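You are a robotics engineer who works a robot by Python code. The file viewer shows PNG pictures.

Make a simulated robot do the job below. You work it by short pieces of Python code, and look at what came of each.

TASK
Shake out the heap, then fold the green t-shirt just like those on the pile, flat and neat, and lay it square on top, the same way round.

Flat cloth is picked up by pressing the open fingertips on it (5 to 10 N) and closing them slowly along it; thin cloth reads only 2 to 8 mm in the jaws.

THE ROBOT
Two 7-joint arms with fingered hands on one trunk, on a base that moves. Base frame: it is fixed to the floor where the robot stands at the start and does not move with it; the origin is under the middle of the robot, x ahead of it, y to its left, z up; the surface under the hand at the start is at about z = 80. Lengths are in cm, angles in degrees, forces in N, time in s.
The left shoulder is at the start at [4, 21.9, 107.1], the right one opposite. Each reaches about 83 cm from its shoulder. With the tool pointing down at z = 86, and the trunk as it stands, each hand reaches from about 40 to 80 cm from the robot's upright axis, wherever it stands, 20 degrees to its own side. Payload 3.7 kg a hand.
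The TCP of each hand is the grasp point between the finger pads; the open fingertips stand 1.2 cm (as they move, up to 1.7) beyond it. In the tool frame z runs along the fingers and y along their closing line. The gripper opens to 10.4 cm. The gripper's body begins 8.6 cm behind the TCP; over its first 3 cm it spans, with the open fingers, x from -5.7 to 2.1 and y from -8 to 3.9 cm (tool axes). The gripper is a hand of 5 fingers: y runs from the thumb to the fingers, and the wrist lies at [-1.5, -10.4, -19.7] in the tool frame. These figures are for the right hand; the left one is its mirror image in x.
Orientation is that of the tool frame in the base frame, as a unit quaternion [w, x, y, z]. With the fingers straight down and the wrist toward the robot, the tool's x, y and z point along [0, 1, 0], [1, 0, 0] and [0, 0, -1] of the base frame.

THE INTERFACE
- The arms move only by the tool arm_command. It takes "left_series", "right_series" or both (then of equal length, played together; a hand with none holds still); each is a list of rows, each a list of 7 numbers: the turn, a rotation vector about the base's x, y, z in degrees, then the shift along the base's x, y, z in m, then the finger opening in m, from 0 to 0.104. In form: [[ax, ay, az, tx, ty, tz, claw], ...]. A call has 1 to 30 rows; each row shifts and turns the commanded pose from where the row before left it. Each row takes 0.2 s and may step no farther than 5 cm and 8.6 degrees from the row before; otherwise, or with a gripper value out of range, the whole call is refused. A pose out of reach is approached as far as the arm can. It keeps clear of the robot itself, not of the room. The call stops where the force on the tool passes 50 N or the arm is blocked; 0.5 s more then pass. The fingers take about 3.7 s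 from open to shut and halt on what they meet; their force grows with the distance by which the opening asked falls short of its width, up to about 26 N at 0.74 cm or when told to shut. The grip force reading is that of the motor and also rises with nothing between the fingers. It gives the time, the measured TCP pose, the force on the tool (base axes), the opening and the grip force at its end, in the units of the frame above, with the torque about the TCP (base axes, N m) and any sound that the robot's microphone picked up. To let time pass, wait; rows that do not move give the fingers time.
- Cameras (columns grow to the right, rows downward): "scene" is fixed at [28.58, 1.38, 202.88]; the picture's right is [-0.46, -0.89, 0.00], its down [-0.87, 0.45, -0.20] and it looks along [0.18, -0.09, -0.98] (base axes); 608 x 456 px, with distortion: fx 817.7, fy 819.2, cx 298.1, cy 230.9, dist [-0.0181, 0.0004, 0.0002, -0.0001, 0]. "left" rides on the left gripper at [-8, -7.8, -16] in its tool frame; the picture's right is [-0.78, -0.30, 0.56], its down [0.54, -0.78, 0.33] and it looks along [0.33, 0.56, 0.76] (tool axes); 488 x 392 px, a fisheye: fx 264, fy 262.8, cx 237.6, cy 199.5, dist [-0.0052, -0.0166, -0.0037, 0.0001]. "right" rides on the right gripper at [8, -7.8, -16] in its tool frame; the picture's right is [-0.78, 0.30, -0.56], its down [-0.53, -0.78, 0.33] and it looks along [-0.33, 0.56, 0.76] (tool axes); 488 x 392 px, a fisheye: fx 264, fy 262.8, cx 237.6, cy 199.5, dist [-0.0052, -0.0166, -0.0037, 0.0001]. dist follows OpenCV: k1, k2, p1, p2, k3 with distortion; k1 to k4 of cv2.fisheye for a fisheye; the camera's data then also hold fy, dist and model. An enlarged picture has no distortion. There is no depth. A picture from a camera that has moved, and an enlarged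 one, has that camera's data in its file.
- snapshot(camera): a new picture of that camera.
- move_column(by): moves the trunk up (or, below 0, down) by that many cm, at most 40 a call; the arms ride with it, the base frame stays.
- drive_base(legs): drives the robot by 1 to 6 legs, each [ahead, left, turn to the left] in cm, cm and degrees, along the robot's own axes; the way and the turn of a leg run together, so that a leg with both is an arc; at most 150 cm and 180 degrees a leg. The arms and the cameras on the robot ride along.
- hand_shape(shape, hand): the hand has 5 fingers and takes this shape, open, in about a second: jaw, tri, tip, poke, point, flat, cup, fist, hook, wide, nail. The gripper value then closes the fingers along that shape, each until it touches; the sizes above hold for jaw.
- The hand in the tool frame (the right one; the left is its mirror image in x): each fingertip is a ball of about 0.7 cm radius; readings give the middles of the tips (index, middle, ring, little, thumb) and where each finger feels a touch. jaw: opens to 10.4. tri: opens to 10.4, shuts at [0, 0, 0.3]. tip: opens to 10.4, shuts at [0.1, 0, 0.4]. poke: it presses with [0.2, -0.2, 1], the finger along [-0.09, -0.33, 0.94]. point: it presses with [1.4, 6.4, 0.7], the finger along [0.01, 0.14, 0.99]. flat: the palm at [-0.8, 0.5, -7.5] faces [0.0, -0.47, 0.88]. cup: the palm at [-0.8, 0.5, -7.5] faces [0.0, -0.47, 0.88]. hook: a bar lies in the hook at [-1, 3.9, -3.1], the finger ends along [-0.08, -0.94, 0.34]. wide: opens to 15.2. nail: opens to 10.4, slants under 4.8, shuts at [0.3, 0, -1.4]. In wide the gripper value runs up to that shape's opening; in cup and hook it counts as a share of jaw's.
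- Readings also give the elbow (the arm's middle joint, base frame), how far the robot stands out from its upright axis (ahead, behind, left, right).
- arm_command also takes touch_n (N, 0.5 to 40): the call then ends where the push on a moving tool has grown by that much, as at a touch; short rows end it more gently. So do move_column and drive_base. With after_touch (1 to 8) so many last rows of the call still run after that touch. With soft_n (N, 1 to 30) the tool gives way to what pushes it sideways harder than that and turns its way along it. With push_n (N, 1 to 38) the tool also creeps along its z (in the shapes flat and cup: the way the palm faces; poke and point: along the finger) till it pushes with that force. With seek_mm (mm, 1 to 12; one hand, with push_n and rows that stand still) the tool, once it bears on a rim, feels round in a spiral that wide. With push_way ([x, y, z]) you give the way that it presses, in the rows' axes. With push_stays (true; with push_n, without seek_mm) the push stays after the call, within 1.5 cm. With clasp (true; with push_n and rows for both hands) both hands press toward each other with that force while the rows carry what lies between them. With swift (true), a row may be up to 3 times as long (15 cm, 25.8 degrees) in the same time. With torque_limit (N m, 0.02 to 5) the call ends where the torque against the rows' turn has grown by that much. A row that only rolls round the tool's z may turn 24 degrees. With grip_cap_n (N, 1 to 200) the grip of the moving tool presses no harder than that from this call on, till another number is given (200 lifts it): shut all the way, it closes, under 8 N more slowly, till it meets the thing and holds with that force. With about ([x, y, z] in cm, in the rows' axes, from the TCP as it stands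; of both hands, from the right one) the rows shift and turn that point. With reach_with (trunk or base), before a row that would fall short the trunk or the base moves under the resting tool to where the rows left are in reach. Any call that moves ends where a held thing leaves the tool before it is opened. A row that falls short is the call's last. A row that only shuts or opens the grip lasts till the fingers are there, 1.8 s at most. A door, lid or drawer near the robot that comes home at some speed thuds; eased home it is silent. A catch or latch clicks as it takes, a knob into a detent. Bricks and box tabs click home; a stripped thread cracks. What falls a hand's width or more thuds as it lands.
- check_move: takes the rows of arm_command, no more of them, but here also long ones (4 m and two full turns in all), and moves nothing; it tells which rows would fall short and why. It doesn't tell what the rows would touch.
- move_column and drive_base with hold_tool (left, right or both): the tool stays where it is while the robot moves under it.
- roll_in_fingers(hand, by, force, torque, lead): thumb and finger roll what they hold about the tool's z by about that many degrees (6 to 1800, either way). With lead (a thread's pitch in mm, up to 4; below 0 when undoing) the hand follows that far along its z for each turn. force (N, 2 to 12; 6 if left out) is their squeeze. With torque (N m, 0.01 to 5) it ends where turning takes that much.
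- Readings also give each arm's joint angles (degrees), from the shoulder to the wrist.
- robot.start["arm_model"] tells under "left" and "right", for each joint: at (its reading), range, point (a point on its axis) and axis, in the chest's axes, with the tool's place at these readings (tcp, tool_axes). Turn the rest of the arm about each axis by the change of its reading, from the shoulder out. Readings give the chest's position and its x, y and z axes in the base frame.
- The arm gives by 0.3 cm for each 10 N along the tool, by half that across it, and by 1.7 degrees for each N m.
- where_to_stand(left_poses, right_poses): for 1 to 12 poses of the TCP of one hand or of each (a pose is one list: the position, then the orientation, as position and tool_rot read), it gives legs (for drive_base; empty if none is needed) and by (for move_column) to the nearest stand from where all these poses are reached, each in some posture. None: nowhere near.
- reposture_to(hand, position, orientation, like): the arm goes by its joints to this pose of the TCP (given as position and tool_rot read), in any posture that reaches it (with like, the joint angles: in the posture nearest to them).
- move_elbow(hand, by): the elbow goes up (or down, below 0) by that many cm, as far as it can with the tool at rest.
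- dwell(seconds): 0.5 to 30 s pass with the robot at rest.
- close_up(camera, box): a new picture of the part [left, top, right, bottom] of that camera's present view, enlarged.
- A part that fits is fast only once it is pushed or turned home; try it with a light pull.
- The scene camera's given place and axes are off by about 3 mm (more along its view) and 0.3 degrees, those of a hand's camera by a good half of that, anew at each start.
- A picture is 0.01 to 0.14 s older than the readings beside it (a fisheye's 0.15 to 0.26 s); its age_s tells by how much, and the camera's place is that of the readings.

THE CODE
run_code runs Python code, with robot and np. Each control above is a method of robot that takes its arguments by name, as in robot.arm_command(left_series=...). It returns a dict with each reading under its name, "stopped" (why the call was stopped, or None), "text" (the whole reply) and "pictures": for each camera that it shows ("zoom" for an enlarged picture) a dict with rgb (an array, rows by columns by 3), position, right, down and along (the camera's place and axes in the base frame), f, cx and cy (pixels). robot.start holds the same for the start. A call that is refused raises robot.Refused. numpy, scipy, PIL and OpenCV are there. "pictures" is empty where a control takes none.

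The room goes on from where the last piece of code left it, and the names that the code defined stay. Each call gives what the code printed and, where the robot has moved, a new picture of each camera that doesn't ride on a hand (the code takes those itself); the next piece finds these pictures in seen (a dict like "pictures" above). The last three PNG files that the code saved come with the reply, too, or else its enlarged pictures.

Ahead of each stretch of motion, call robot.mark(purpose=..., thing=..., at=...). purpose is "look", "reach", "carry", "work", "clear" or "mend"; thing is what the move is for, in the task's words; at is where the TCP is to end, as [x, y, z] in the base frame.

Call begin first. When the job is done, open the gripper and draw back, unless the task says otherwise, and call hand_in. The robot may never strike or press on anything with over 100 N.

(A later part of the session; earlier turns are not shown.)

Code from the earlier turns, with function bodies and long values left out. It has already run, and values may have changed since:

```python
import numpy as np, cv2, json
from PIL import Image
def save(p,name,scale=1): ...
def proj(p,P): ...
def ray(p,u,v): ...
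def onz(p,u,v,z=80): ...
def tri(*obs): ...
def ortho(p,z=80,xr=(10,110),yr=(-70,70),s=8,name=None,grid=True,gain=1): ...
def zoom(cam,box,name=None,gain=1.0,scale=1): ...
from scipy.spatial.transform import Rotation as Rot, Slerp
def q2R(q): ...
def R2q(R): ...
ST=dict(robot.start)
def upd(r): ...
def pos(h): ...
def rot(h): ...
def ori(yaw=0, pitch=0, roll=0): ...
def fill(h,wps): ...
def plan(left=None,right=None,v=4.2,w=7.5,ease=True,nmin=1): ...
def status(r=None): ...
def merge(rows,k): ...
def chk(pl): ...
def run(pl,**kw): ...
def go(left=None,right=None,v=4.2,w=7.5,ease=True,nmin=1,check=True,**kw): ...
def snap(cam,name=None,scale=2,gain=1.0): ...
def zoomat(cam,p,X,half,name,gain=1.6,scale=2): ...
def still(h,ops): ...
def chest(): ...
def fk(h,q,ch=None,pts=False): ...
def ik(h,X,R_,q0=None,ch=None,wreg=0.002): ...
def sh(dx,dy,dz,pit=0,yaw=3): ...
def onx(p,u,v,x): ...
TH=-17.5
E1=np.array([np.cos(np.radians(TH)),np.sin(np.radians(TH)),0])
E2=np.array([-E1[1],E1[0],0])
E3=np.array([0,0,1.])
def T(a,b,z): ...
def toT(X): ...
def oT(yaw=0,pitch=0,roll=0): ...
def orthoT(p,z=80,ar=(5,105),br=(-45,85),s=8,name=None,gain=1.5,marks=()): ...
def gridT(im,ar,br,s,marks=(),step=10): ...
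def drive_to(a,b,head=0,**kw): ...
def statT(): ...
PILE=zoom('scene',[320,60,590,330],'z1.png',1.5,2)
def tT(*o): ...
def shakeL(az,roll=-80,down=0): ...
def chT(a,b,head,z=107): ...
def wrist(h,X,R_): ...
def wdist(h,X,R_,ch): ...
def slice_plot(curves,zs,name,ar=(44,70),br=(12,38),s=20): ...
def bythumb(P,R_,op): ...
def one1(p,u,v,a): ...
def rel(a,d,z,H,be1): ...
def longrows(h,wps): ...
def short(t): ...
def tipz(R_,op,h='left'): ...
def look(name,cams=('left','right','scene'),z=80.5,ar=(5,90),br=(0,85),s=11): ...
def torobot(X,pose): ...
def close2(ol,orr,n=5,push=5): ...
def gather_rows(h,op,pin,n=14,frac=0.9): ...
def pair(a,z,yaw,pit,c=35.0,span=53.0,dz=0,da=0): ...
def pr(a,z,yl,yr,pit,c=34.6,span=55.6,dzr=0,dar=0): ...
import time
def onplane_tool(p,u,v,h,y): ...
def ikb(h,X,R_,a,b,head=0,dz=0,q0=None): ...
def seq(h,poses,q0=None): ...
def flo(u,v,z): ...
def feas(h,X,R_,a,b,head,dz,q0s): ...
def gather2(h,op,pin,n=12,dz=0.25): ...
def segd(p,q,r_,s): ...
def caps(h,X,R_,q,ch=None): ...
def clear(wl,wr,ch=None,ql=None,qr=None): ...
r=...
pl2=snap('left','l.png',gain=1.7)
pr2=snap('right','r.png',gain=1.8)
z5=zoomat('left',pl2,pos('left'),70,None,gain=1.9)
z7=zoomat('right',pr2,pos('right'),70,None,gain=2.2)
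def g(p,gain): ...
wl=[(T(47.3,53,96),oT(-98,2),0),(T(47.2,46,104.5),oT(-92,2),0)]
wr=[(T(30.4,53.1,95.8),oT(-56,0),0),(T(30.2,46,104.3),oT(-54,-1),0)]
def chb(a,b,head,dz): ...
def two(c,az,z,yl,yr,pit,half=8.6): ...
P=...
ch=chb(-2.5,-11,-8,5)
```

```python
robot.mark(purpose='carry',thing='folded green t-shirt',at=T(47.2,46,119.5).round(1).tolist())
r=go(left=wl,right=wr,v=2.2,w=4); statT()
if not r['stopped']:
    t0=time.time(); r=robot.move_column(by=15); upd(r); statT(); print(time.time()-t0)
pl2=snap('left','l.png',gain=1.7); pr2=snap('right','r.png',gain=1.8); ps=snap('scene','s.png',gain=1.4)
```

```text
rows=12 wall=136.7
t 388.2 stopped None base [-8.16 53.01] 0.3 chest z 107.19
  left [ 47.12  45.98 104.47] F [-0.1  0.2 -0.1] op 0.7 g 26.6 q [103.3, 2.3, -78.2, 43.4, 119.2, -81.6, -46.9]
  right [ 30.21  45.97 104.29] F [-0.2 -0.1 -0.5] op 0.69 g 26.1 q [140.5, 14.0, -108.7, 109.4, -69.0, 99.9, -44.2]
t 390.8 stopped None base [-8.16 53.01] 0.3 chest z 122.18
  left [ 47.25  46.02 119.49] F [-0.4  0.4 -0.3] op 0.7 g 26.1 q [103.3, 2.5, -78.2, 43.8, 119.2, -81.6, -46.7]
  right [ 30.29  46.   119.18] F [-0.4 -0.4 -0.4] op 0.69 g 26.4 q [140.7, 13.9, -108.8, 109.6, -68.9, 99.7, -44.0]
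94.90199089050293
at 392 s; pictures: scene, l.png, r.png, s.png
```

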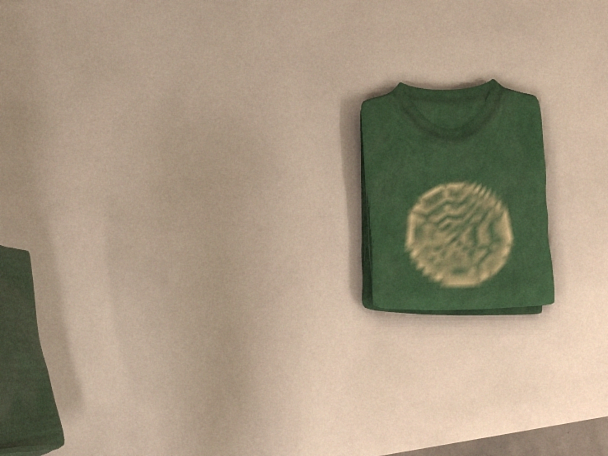

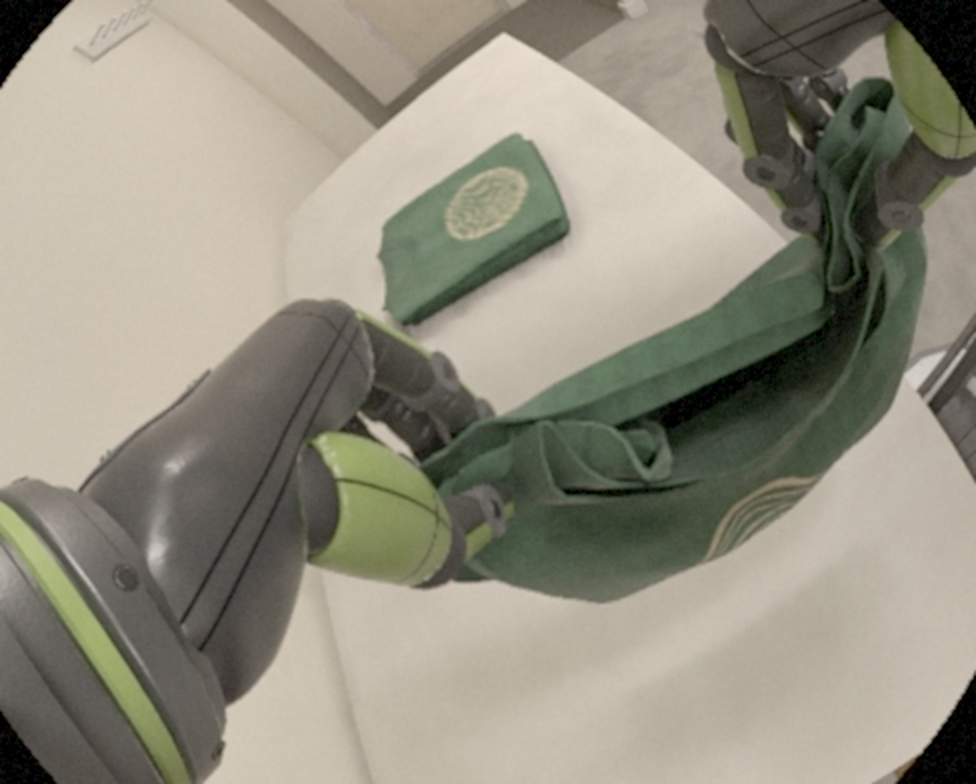

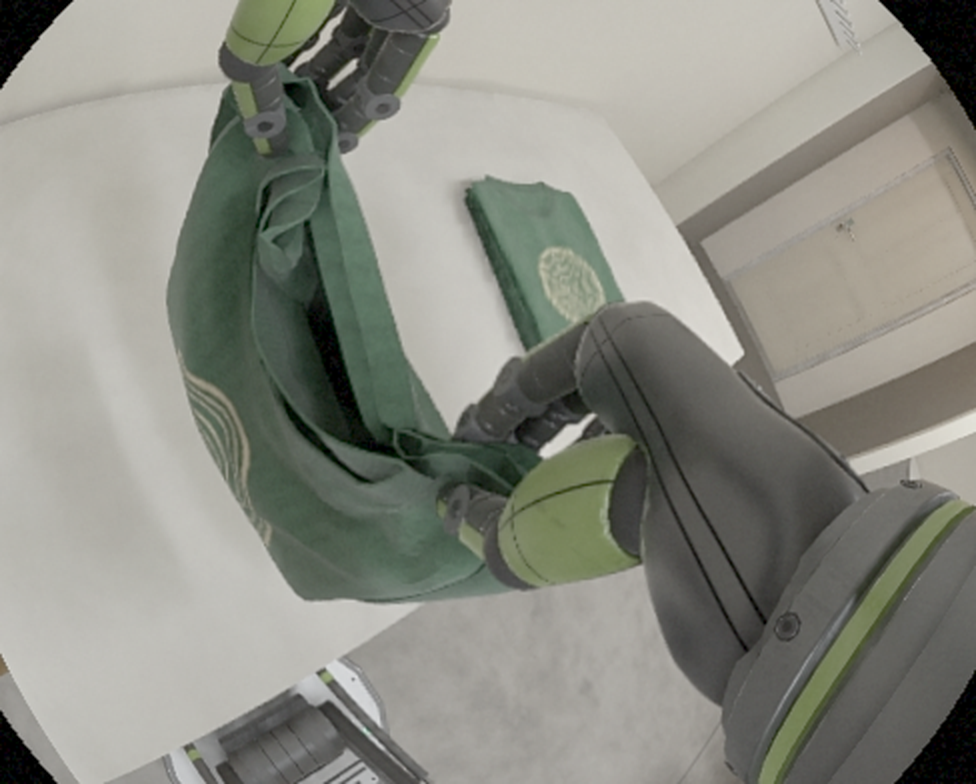

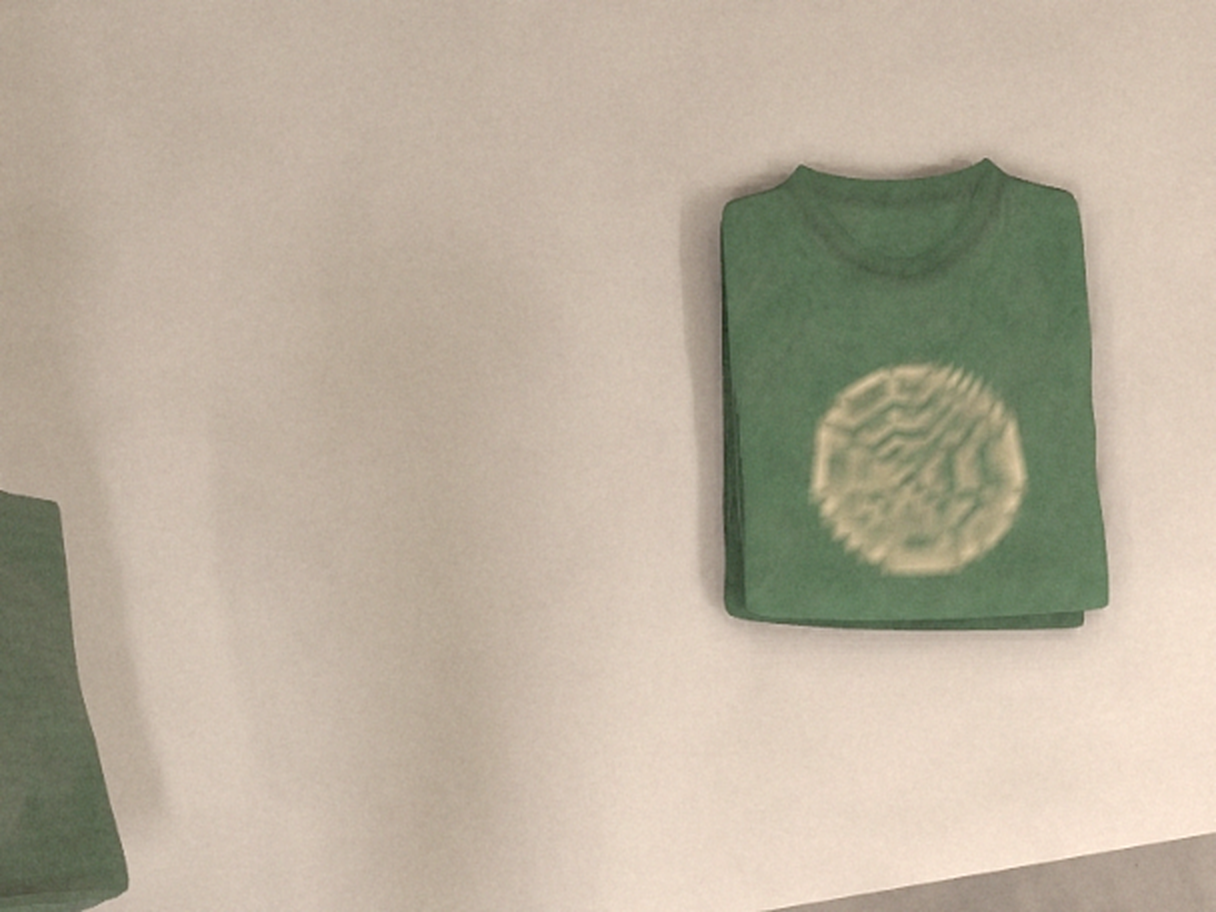

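```python
for z in(86,88,90,92,94):
    a=toT(onz(ps,58/2,503/2,z)); b=toT(onz(ps,128/2,888/2,z)); print(z,a.round(1),b.round(1),np.linalg.norm(a-b).round(1))
```

```text
86 [54.2 44.8 86. ] [26.4 43.  86. ] 27.9
88 [53.8 44.2 88. ] [26.4 42.4 88. ] 27.4
90 [53.3 43.6 90. ] [26.4 41.9 90. ] 26.9
92 [52.8 43.  92. ] [26.4 41.3 92. ] 26.5
94 [52.4 42.4 94. ] [26.4 40.7 94. ] 26.0
at 392 s; pictures: none, as the robot has not moved
```

```python
robot.mark(purpose='carry',thing='folded green t-shirt',at=T(44,-24,119.5).round(1).tolist())
r=drive_to(-3,-11.3,-8)
statT(); print([l for l in r['text'].split('\n') if 'cut' in l or 'bump' in l or 'sound' in l])
pl2=snap('left','l.png',gain=1.7); pr2=snap('right','r.png',gain=1.8); ps=snap('scene','s.png',gain=1.4)
```

```text
wall 117
t 396.1 stopped None base [ -3.01 -11.72] -7.4 chest z 122.19
  left [ 50.68 -26.01 119.56] F [-0.7  0.4 -0.6] op 0.7 g 25.5 q [103.4, 2.4, -78.1, 43.6, 119.2, -81.6, -46.7]
  right [ 33.81 -23.78 119.3 ] F [-0.2 -0.2 -0.4] op 0.68 g 25.7 q [140.7, 13.9, -108.7, 109.6, -68.9, 99.8, -44.1]
[]
at 398 s; pictures: scene, l.png, r.png, s.png
```

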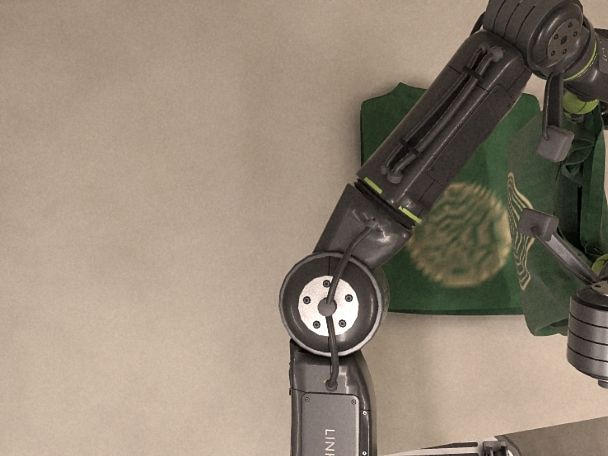

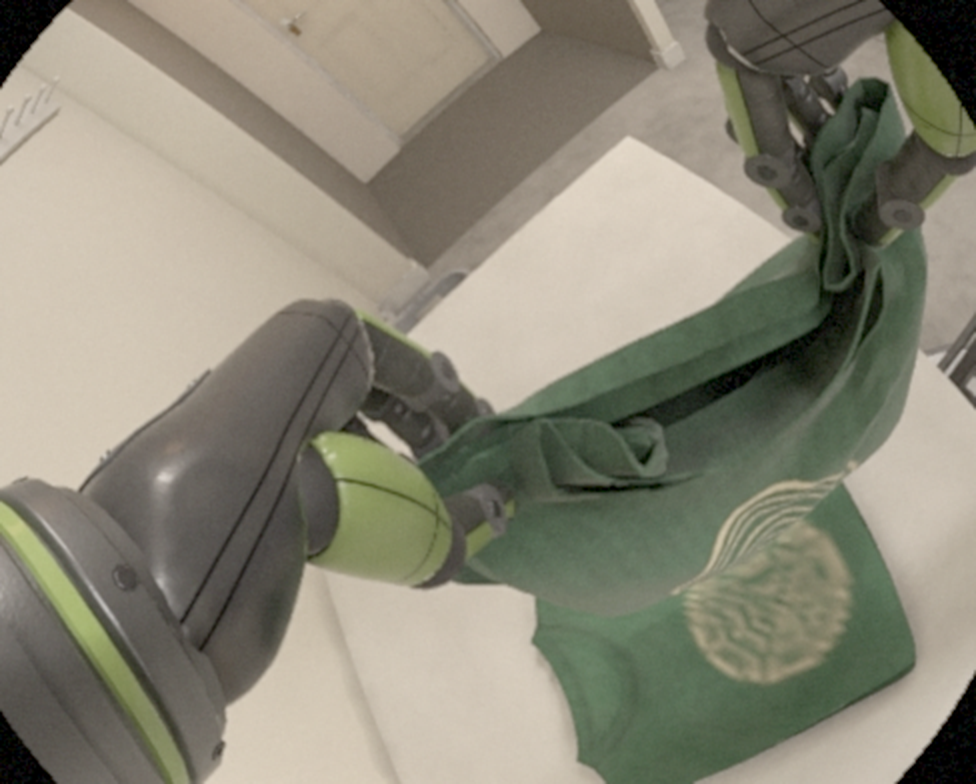

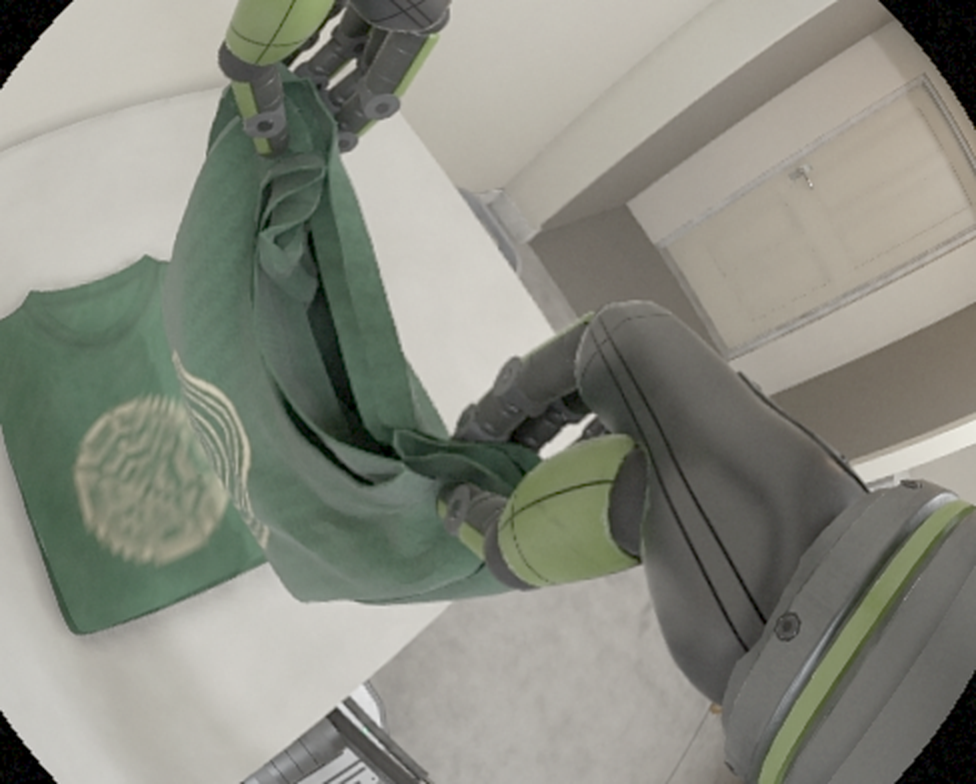

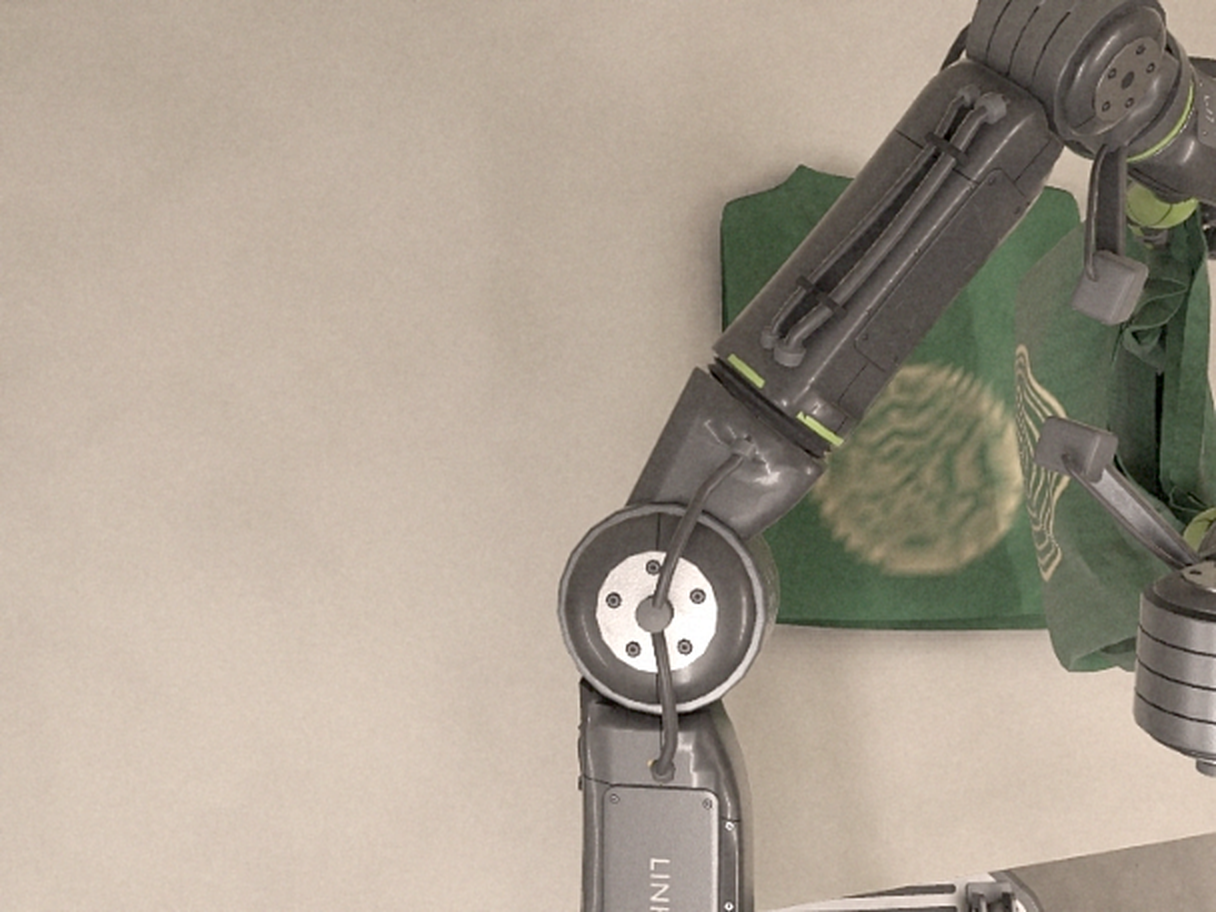

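```python
for nm,a,b in [('collar tip L',(580,761),(31,291)),('collar tip R',(533,639),(147,254)),('near-left',(913,667),(74,632))]:
    print(nm,tT((pl2,*a),(pr2,*b)))
mk=[(37.7,-3.3),(33.9,-29.3),(65.3,-34.2),(69.1,-7.4),(71.2,-13.9),(69.2,-28.2)]
orthoT(pl2,z=84,ar=(25,80),br=(-42,5),s=15,name='o.png',gain=1.8);
orthoT(pr2,z=84,ar=(25,80),br=(-42,5),s=15,name='o2.png',gain=1.8);
orthoT(PILE,z=84,ar=(25,80),br=(-42,5),s=15,name='o3.png',gain=1.8);
```

```text
collar tip L (array([ 73.84, -14.6 ,  77.84]), array([0.47, 0.47]))
collar tip R (array([ 69.79, -29.66,  81.45]), array([0.71, 0.71]))
near-left (array([38.03, -1.69, 76.81]), array([0.32, 0.32]))
at 398 s; pictures: o.png, o2.png, o3.png
```

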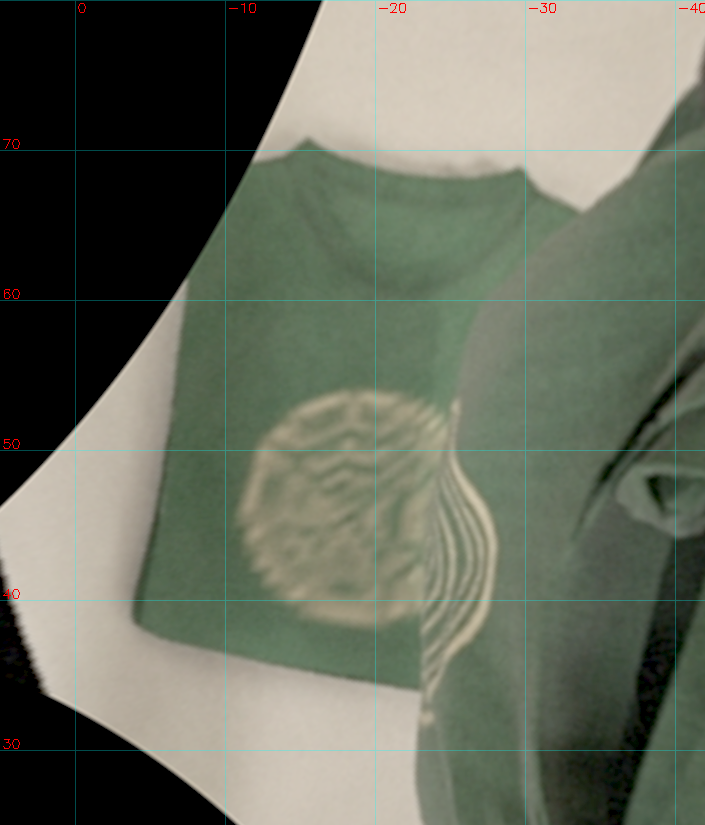

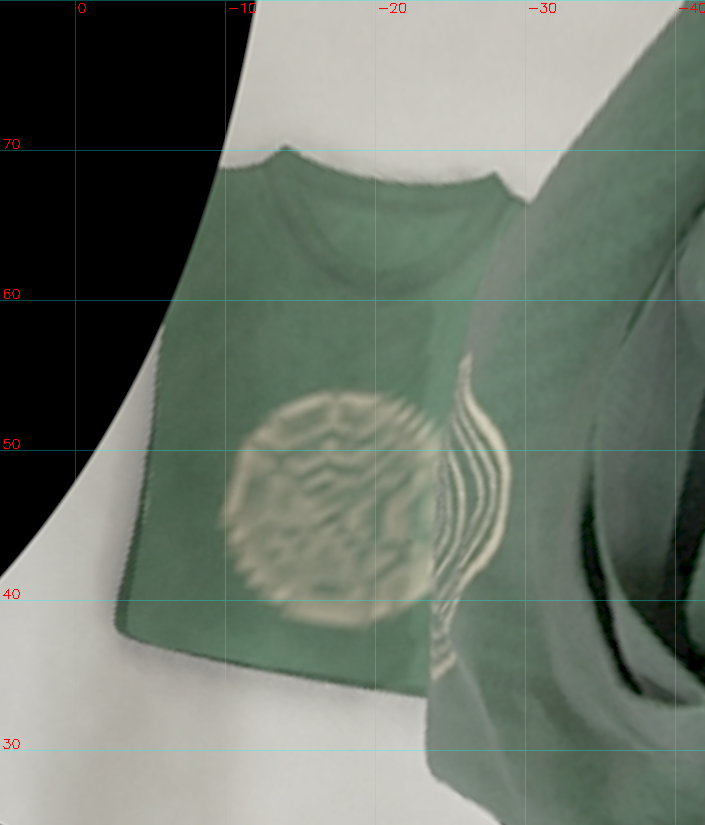

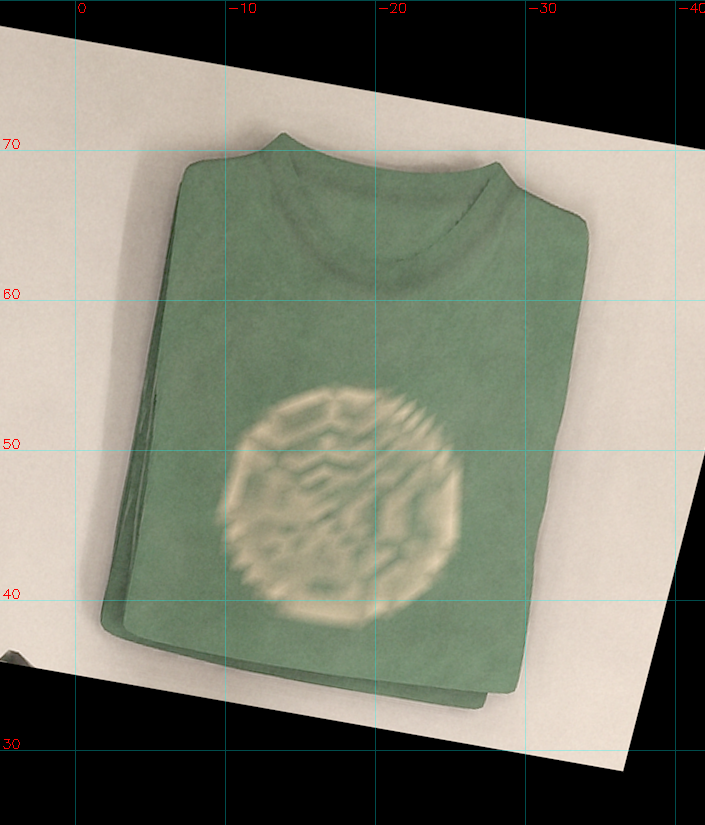

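```python
U=np.array([np.cos(np.radians(-8)),np.sin(np.radians(-8))]); Vv=np.array([-U[1],U[0]]); P0=np.array([35.6,-16.6])
def pu(u,v=0): return P0+u*U+v*Vv
c0=(toT(pos('left'))+toT(pos('right')))[:2]/2; dd=toT(pos('left')-pos('right')); az0=np.degrees(np.arctan2(dd[1],dd[0])); print(c0,az0,np.linalg.norm(dd))
P=[]
for f in(0.2,0.4,0.6,0.8,1.0):
    P.append(two(c0+(pu(-2.5)-c0)*f,az0+(82-az0)*f,119.5-2.0*f**2,-2-12*f,36-12*f,1-1*f,half=8.55))
wl=[p[0] for p in P]; wr=[p[1] for p in P]
clear(wl,wr)
print(chk(plan(wl,wr,v=2.0,w=4.5)).split('\n')[0])
```

```text
[ 42.245 -24.895] -7.496736193758143 17.01742930057299
[ 49. -22. 119.] [ 32. -25. 119.] 0.0 0.0 [(np.float64(4.3), 'cam', 'cam'), (np.float64(8.9), 'cam', 'palm')] qL [ 17.  70. -71.] qR [ 20. 120.  96.]
[ 46. -17. 119.] [ 31. -25. 119.] 0.0 0.0 [(np.float64(4.1), 'cam', 'cam'), (np.float64(9.1), 'cam', 'palm')] qL [ 29.  90. -66.] qR [ 28. 127.  91.]
[ 43. -14. 119.] [ 31. -26. 119.] 0.0 0.0 [(np.float64(3.9), 'cam', 'cam'), (np.float64(9.3), 'cam', 'palm')] qL [ 37. 107. -66.] qR [ 35. 132.  85.]
[ 39. -10. 118.] [ 31. -26. 118.] 0.0 0.0 [(np.float64(3.7), 'cam', 'cam'), (np.float64(9.5), 'cam', 'palm')] qL [ 42. 121. -72.] qR [ 41. 133.  77.]
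[ 34.  -8. 118.] [ 32. -25. 117.] 0.0 0.0 [(np.float64(3.5), 'cam', 'cam'), (np.float64(9.8), 'cam', 'palm')] qL [ 43. 132. -81.] qR [ 45. 132.  70.]
every row is in reach
at 398 s; pictures: scene
```

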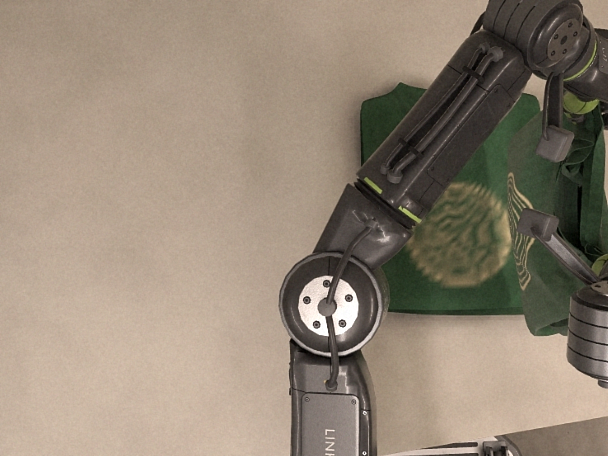

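```python
robot.mark(purpose='carry',thing='folded green t-shirt',at=wl[-1][0].round(1).tolist())
r=go(left=wl,right=wr,v=2.0,w=4.5); statT()
pl2=snap('left','l.png',gain=1.7); pr2=snap('right','r.png',gain=1.8); ps=snap('scene','s.png',gain=1.4)
```

```text
rows=20 wall=130.5
t 402.2 stopped None base [ -3.   -11.74] -7.4 chest z 122.14
  left [ 34.2   -7.88 117.48] F [-0.1 -0.4 -0.6] op 0.65 g 26.0 q [128.5, 43.1, -94.9, 132.1, 89.2, -77.7, 77.3]
  right [ 31.94 -24.9  117.28] F [-0.8  0.1 -0.5] op 0.68 g 25.9 q [130.3, 44.7, -98.2, 131.8, -89.2, 70.3, -112.7]
at 403 s; pictures: scene, l.png, r.png, s.png
```

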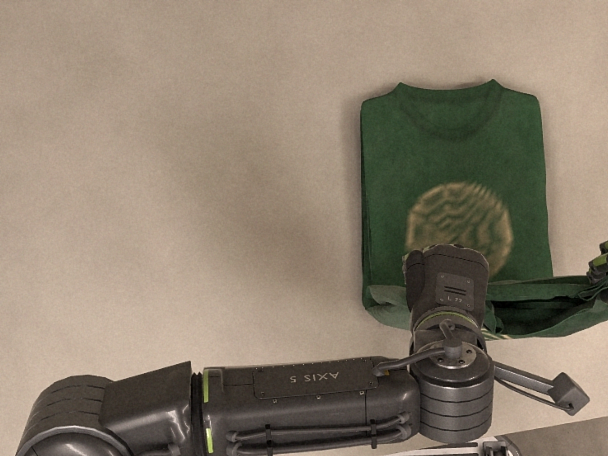

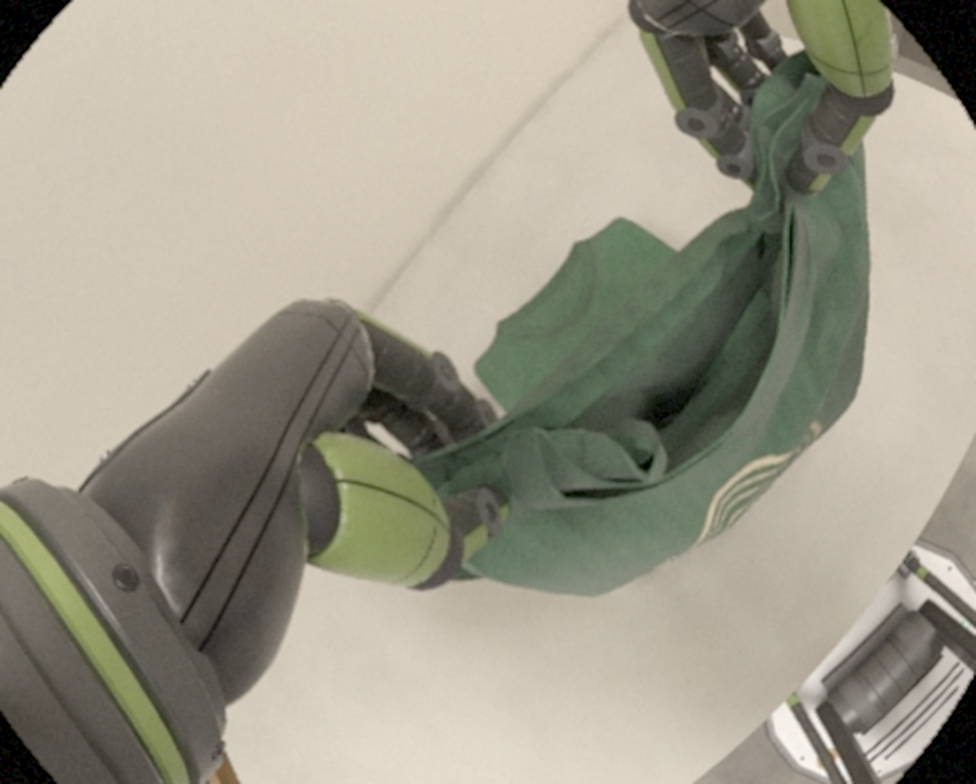

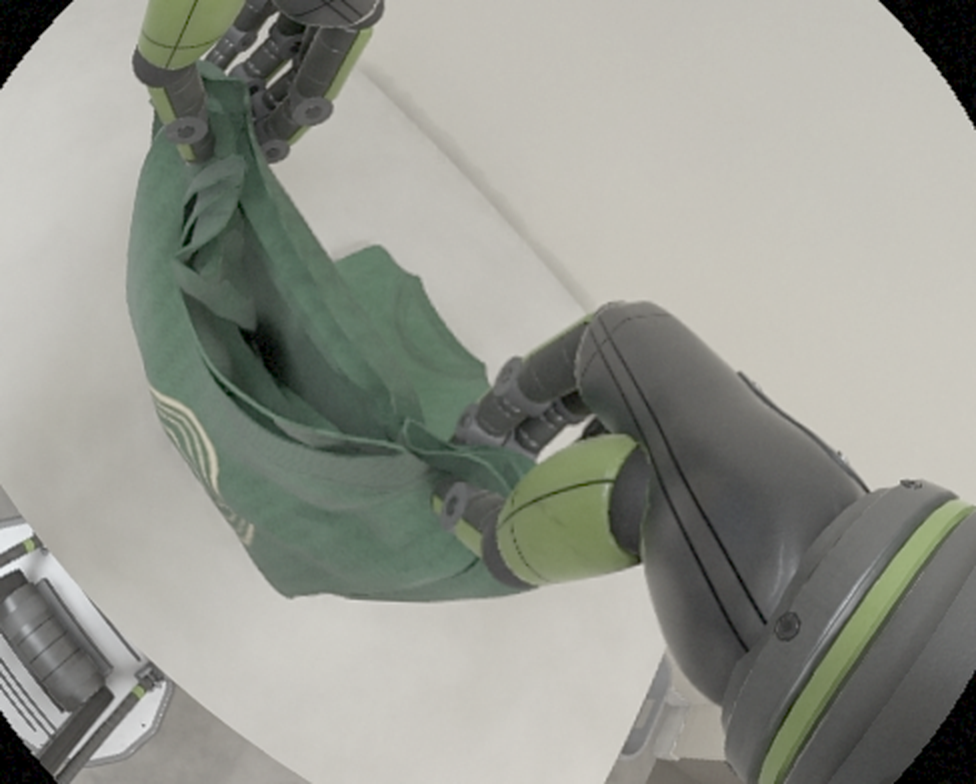

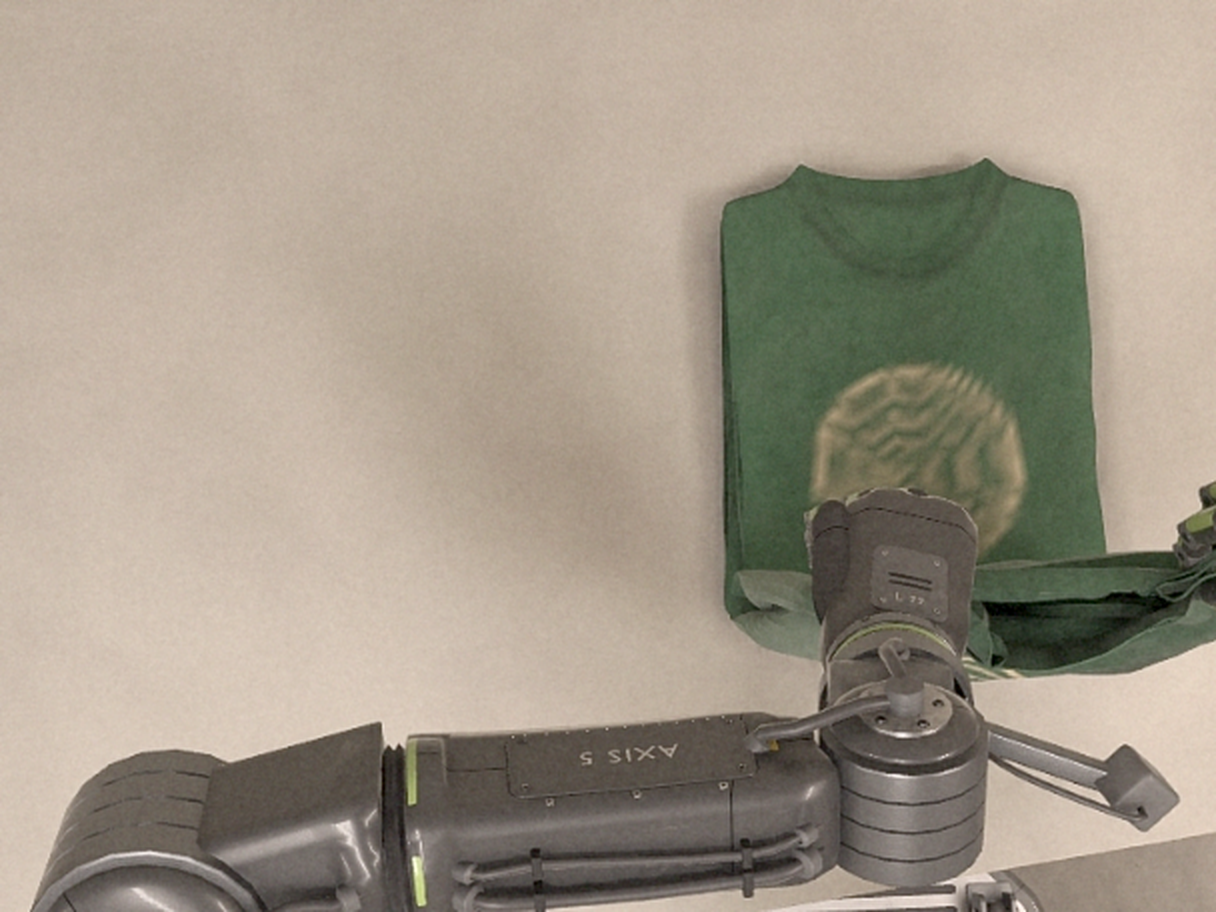

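```python
zs=zoom('scene',[345,255,455,355],'z.png',gain=1.9,scale=1.6)
def uv(X): X=toT(X); d=X[:2]-P0; return np.array([d@U,d@Vv,X[2]]).round(1)
print('hands',uv(pos('left')),uv(pos('right')))
for nm,(u,v) in {'corner far':(740,572),'corner near':(732,618),'bulge':(790,655)}.items():
    print(nm,[uv(onz(ps,u/2,v/2,z)).tolist() for z in(87,89,92,96)])
```

```text
hands [ -2.6   8.4 117.5] [ -2.5  -8.7 117.3]
corner far [[3.0, 14.2, 87.0], [2.8, 14.4, 89.0], [2.4, 14.7, 92.0], [1.8, 15.1, 96.0]]
corner near [[-0.2, 15.0, 87.0], [-0.4, 15.1, 89.0], [-0.8, 15.4, 92.0], [-1.2, 15.8, 96.0]]
bulge [[-3.0, 11.0, 87.0], [-3.1, 11.3, 89.0], [-3.4, 11.6, 92.0], [-3.7, 12.1, 96.0]]
at 403 s; pictures: z.png
```

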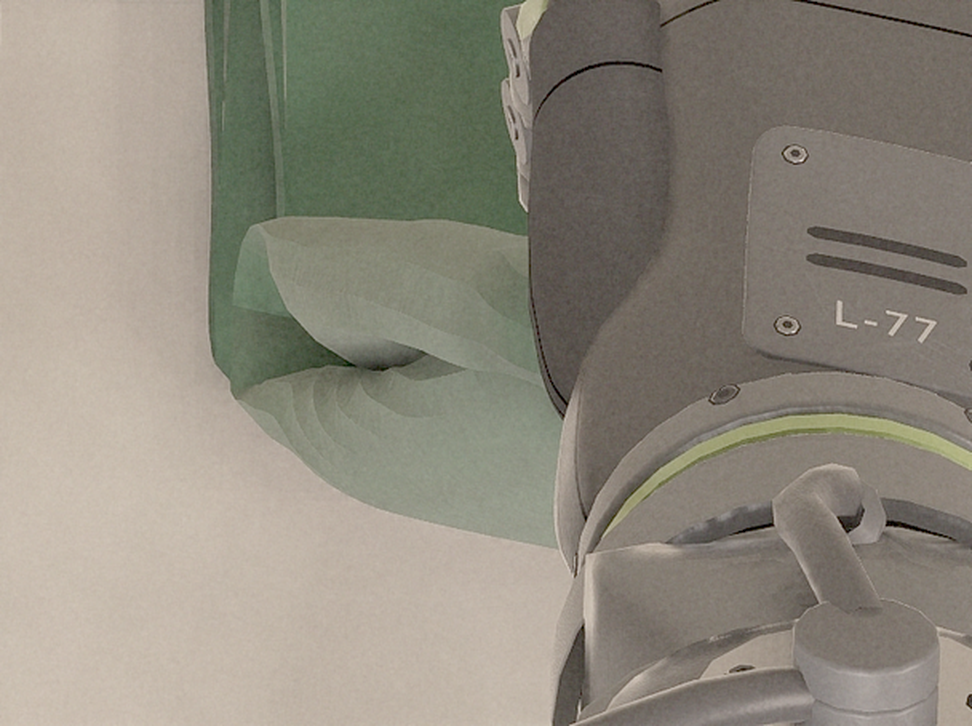

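```python
P=[two(pu(u,-0.5),82,z,yl,yr,0,half=8.55) for u,z,yl,yr in[(-3.4,114.8,-14,24),(-1.5,113.5,-14,24),(3.5,112.2,-14,23),(12,106.3,-14,22),(20,98.8,-15,21),(26.5,91.8,-15,20),(29.3,88.5,-16,19)]]
wl=[p[0] for p in P]; wr=[p[1] for p in P]
robot.mark(purpose='carry',thing='folded green t-shirt',at=wl[-1][0].round(1).tolist())
r=go(left=wl,right=wr,v=1.9,w=4); statT()
pl2=snap('left','l.png',gain=1.7); pr2=snap('right','r.png',gain=1.8); ps=snap('scene','s.png',gain=1.4)
```

```text
rows=26 wall=213.7
t 408.3 stopped None base [ -3.   -11.73] -7.4 chest z 122.15
  left [ 65.86 -12.81  88.44] F [-0.3 -0.1 -0.1] op 0.65 g 25.7 q [82.7, 13.9, -106.7, 50.8, 75.8, -37.7, 33.4]
  right [ 63.44 -29.65  88.21] F [-0.6  0.2 -0.1] op 0.68 g 26.1 q [83.9, 14.7, -110.3, 51.1, -98.4, 34.6, -151.3]
at 410 s; pictures: scene, l.png, r.png, s.png
```

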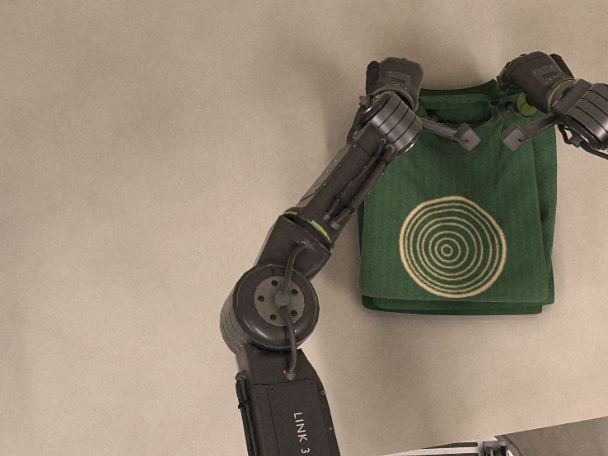

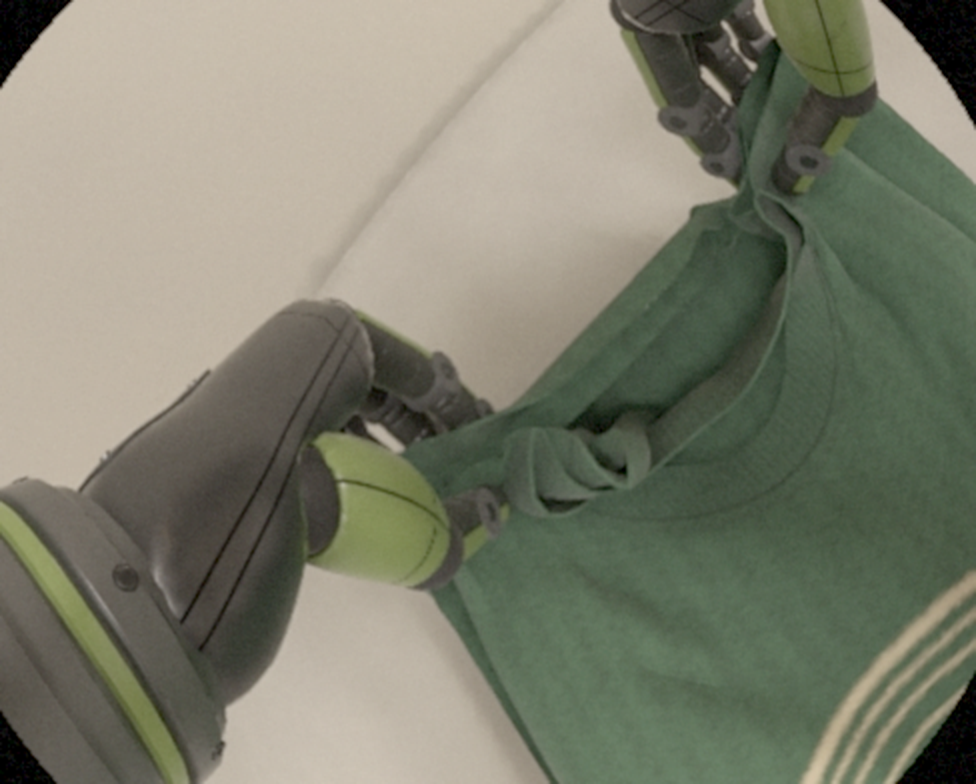

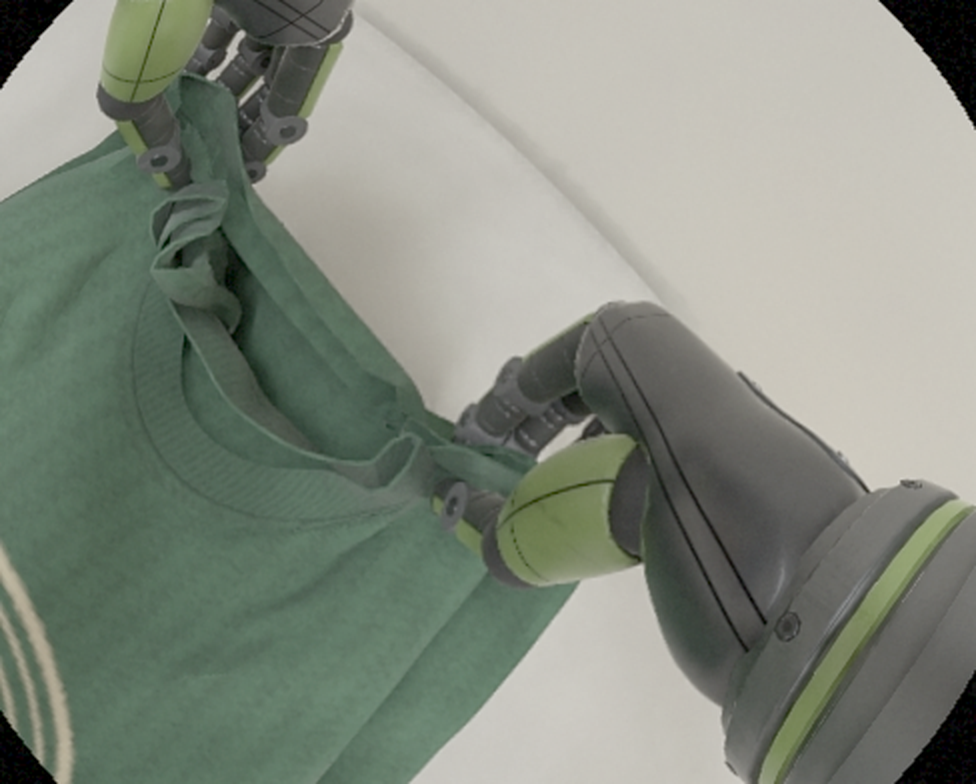

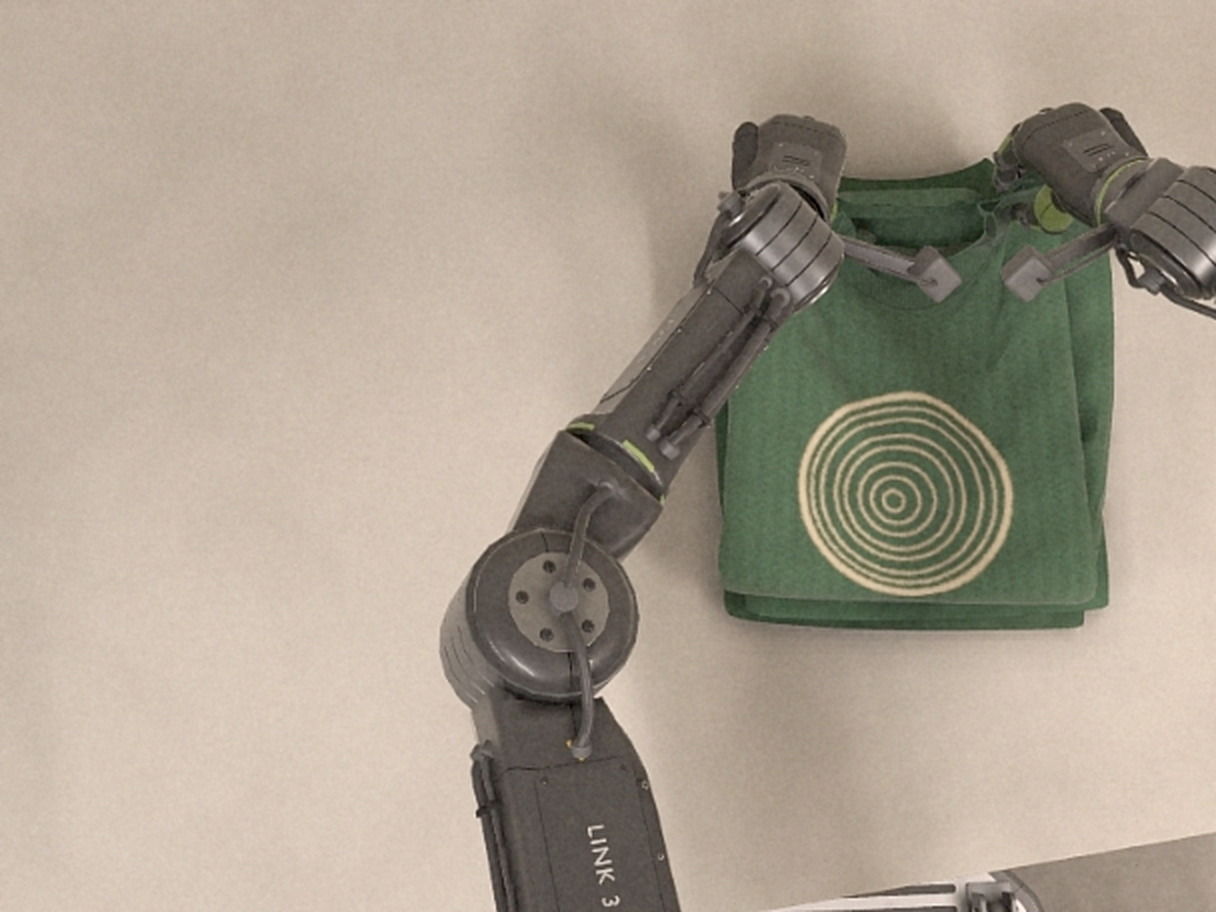

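```python
def orthoU(p,z,name,gain=1.8,s=20,ur=(-6,42),vr=(-22,22),outline=True):
    A=np.arange(ur[1],ur[0],-1/s); B=np.arange(vr[1],vr[0],-1/s); BB,AA=np.meshgrid(B,A)
    Q=P0+AA[...,None]*U+BB[...,None]*Vv
    X=Q[...,0:1]*E1+Q[...,1:2]*E2+z*E3
    w=proj(p,X).astype(np.float32); back=((X-np.asarray(p['position']))@np.asarray(p['along']))<=0; w[back]=-10
    im=cv2.remap(np.asarray(p['rgb']).astype(np.uint8),w[...,0],w[...,1],cv2.INTER_CUBIC)
    im=np.clip(255*(im/255.)**(1/gain),0,255).astype(np.uint8)
    im=gridT(im,ur,vr,s,step=5)
    if outline:
        o=np.array([(37.7,-3.3),(33.9,-29.3),(65.3,-34.2),(67.6,-29.5),(69.2,-28.2),(68.4,-22),(69.5,-16.5),(71.2,-13.9),(69.9,-12.2),(69.1,-7.4)])-P0
        pts=np.c_[(vr[1]-o@Vv)*s,(ur[1]-o@U)*s].astype(np.int32); cv2.polylines(im,[pts],True,(255,0,255),1)
    if name: Image.fromarray(im).save(name)
    return im
zs=zoom('scene',[325,45,595,335],None)
orthoU(zs,86,'o.png');
print(uv(pos('left')),uv(pos('right')))
```

```text
[29.4  8.  88.4] [29.4 -9.  88.2]
at 411 s; pictures: o.png
```

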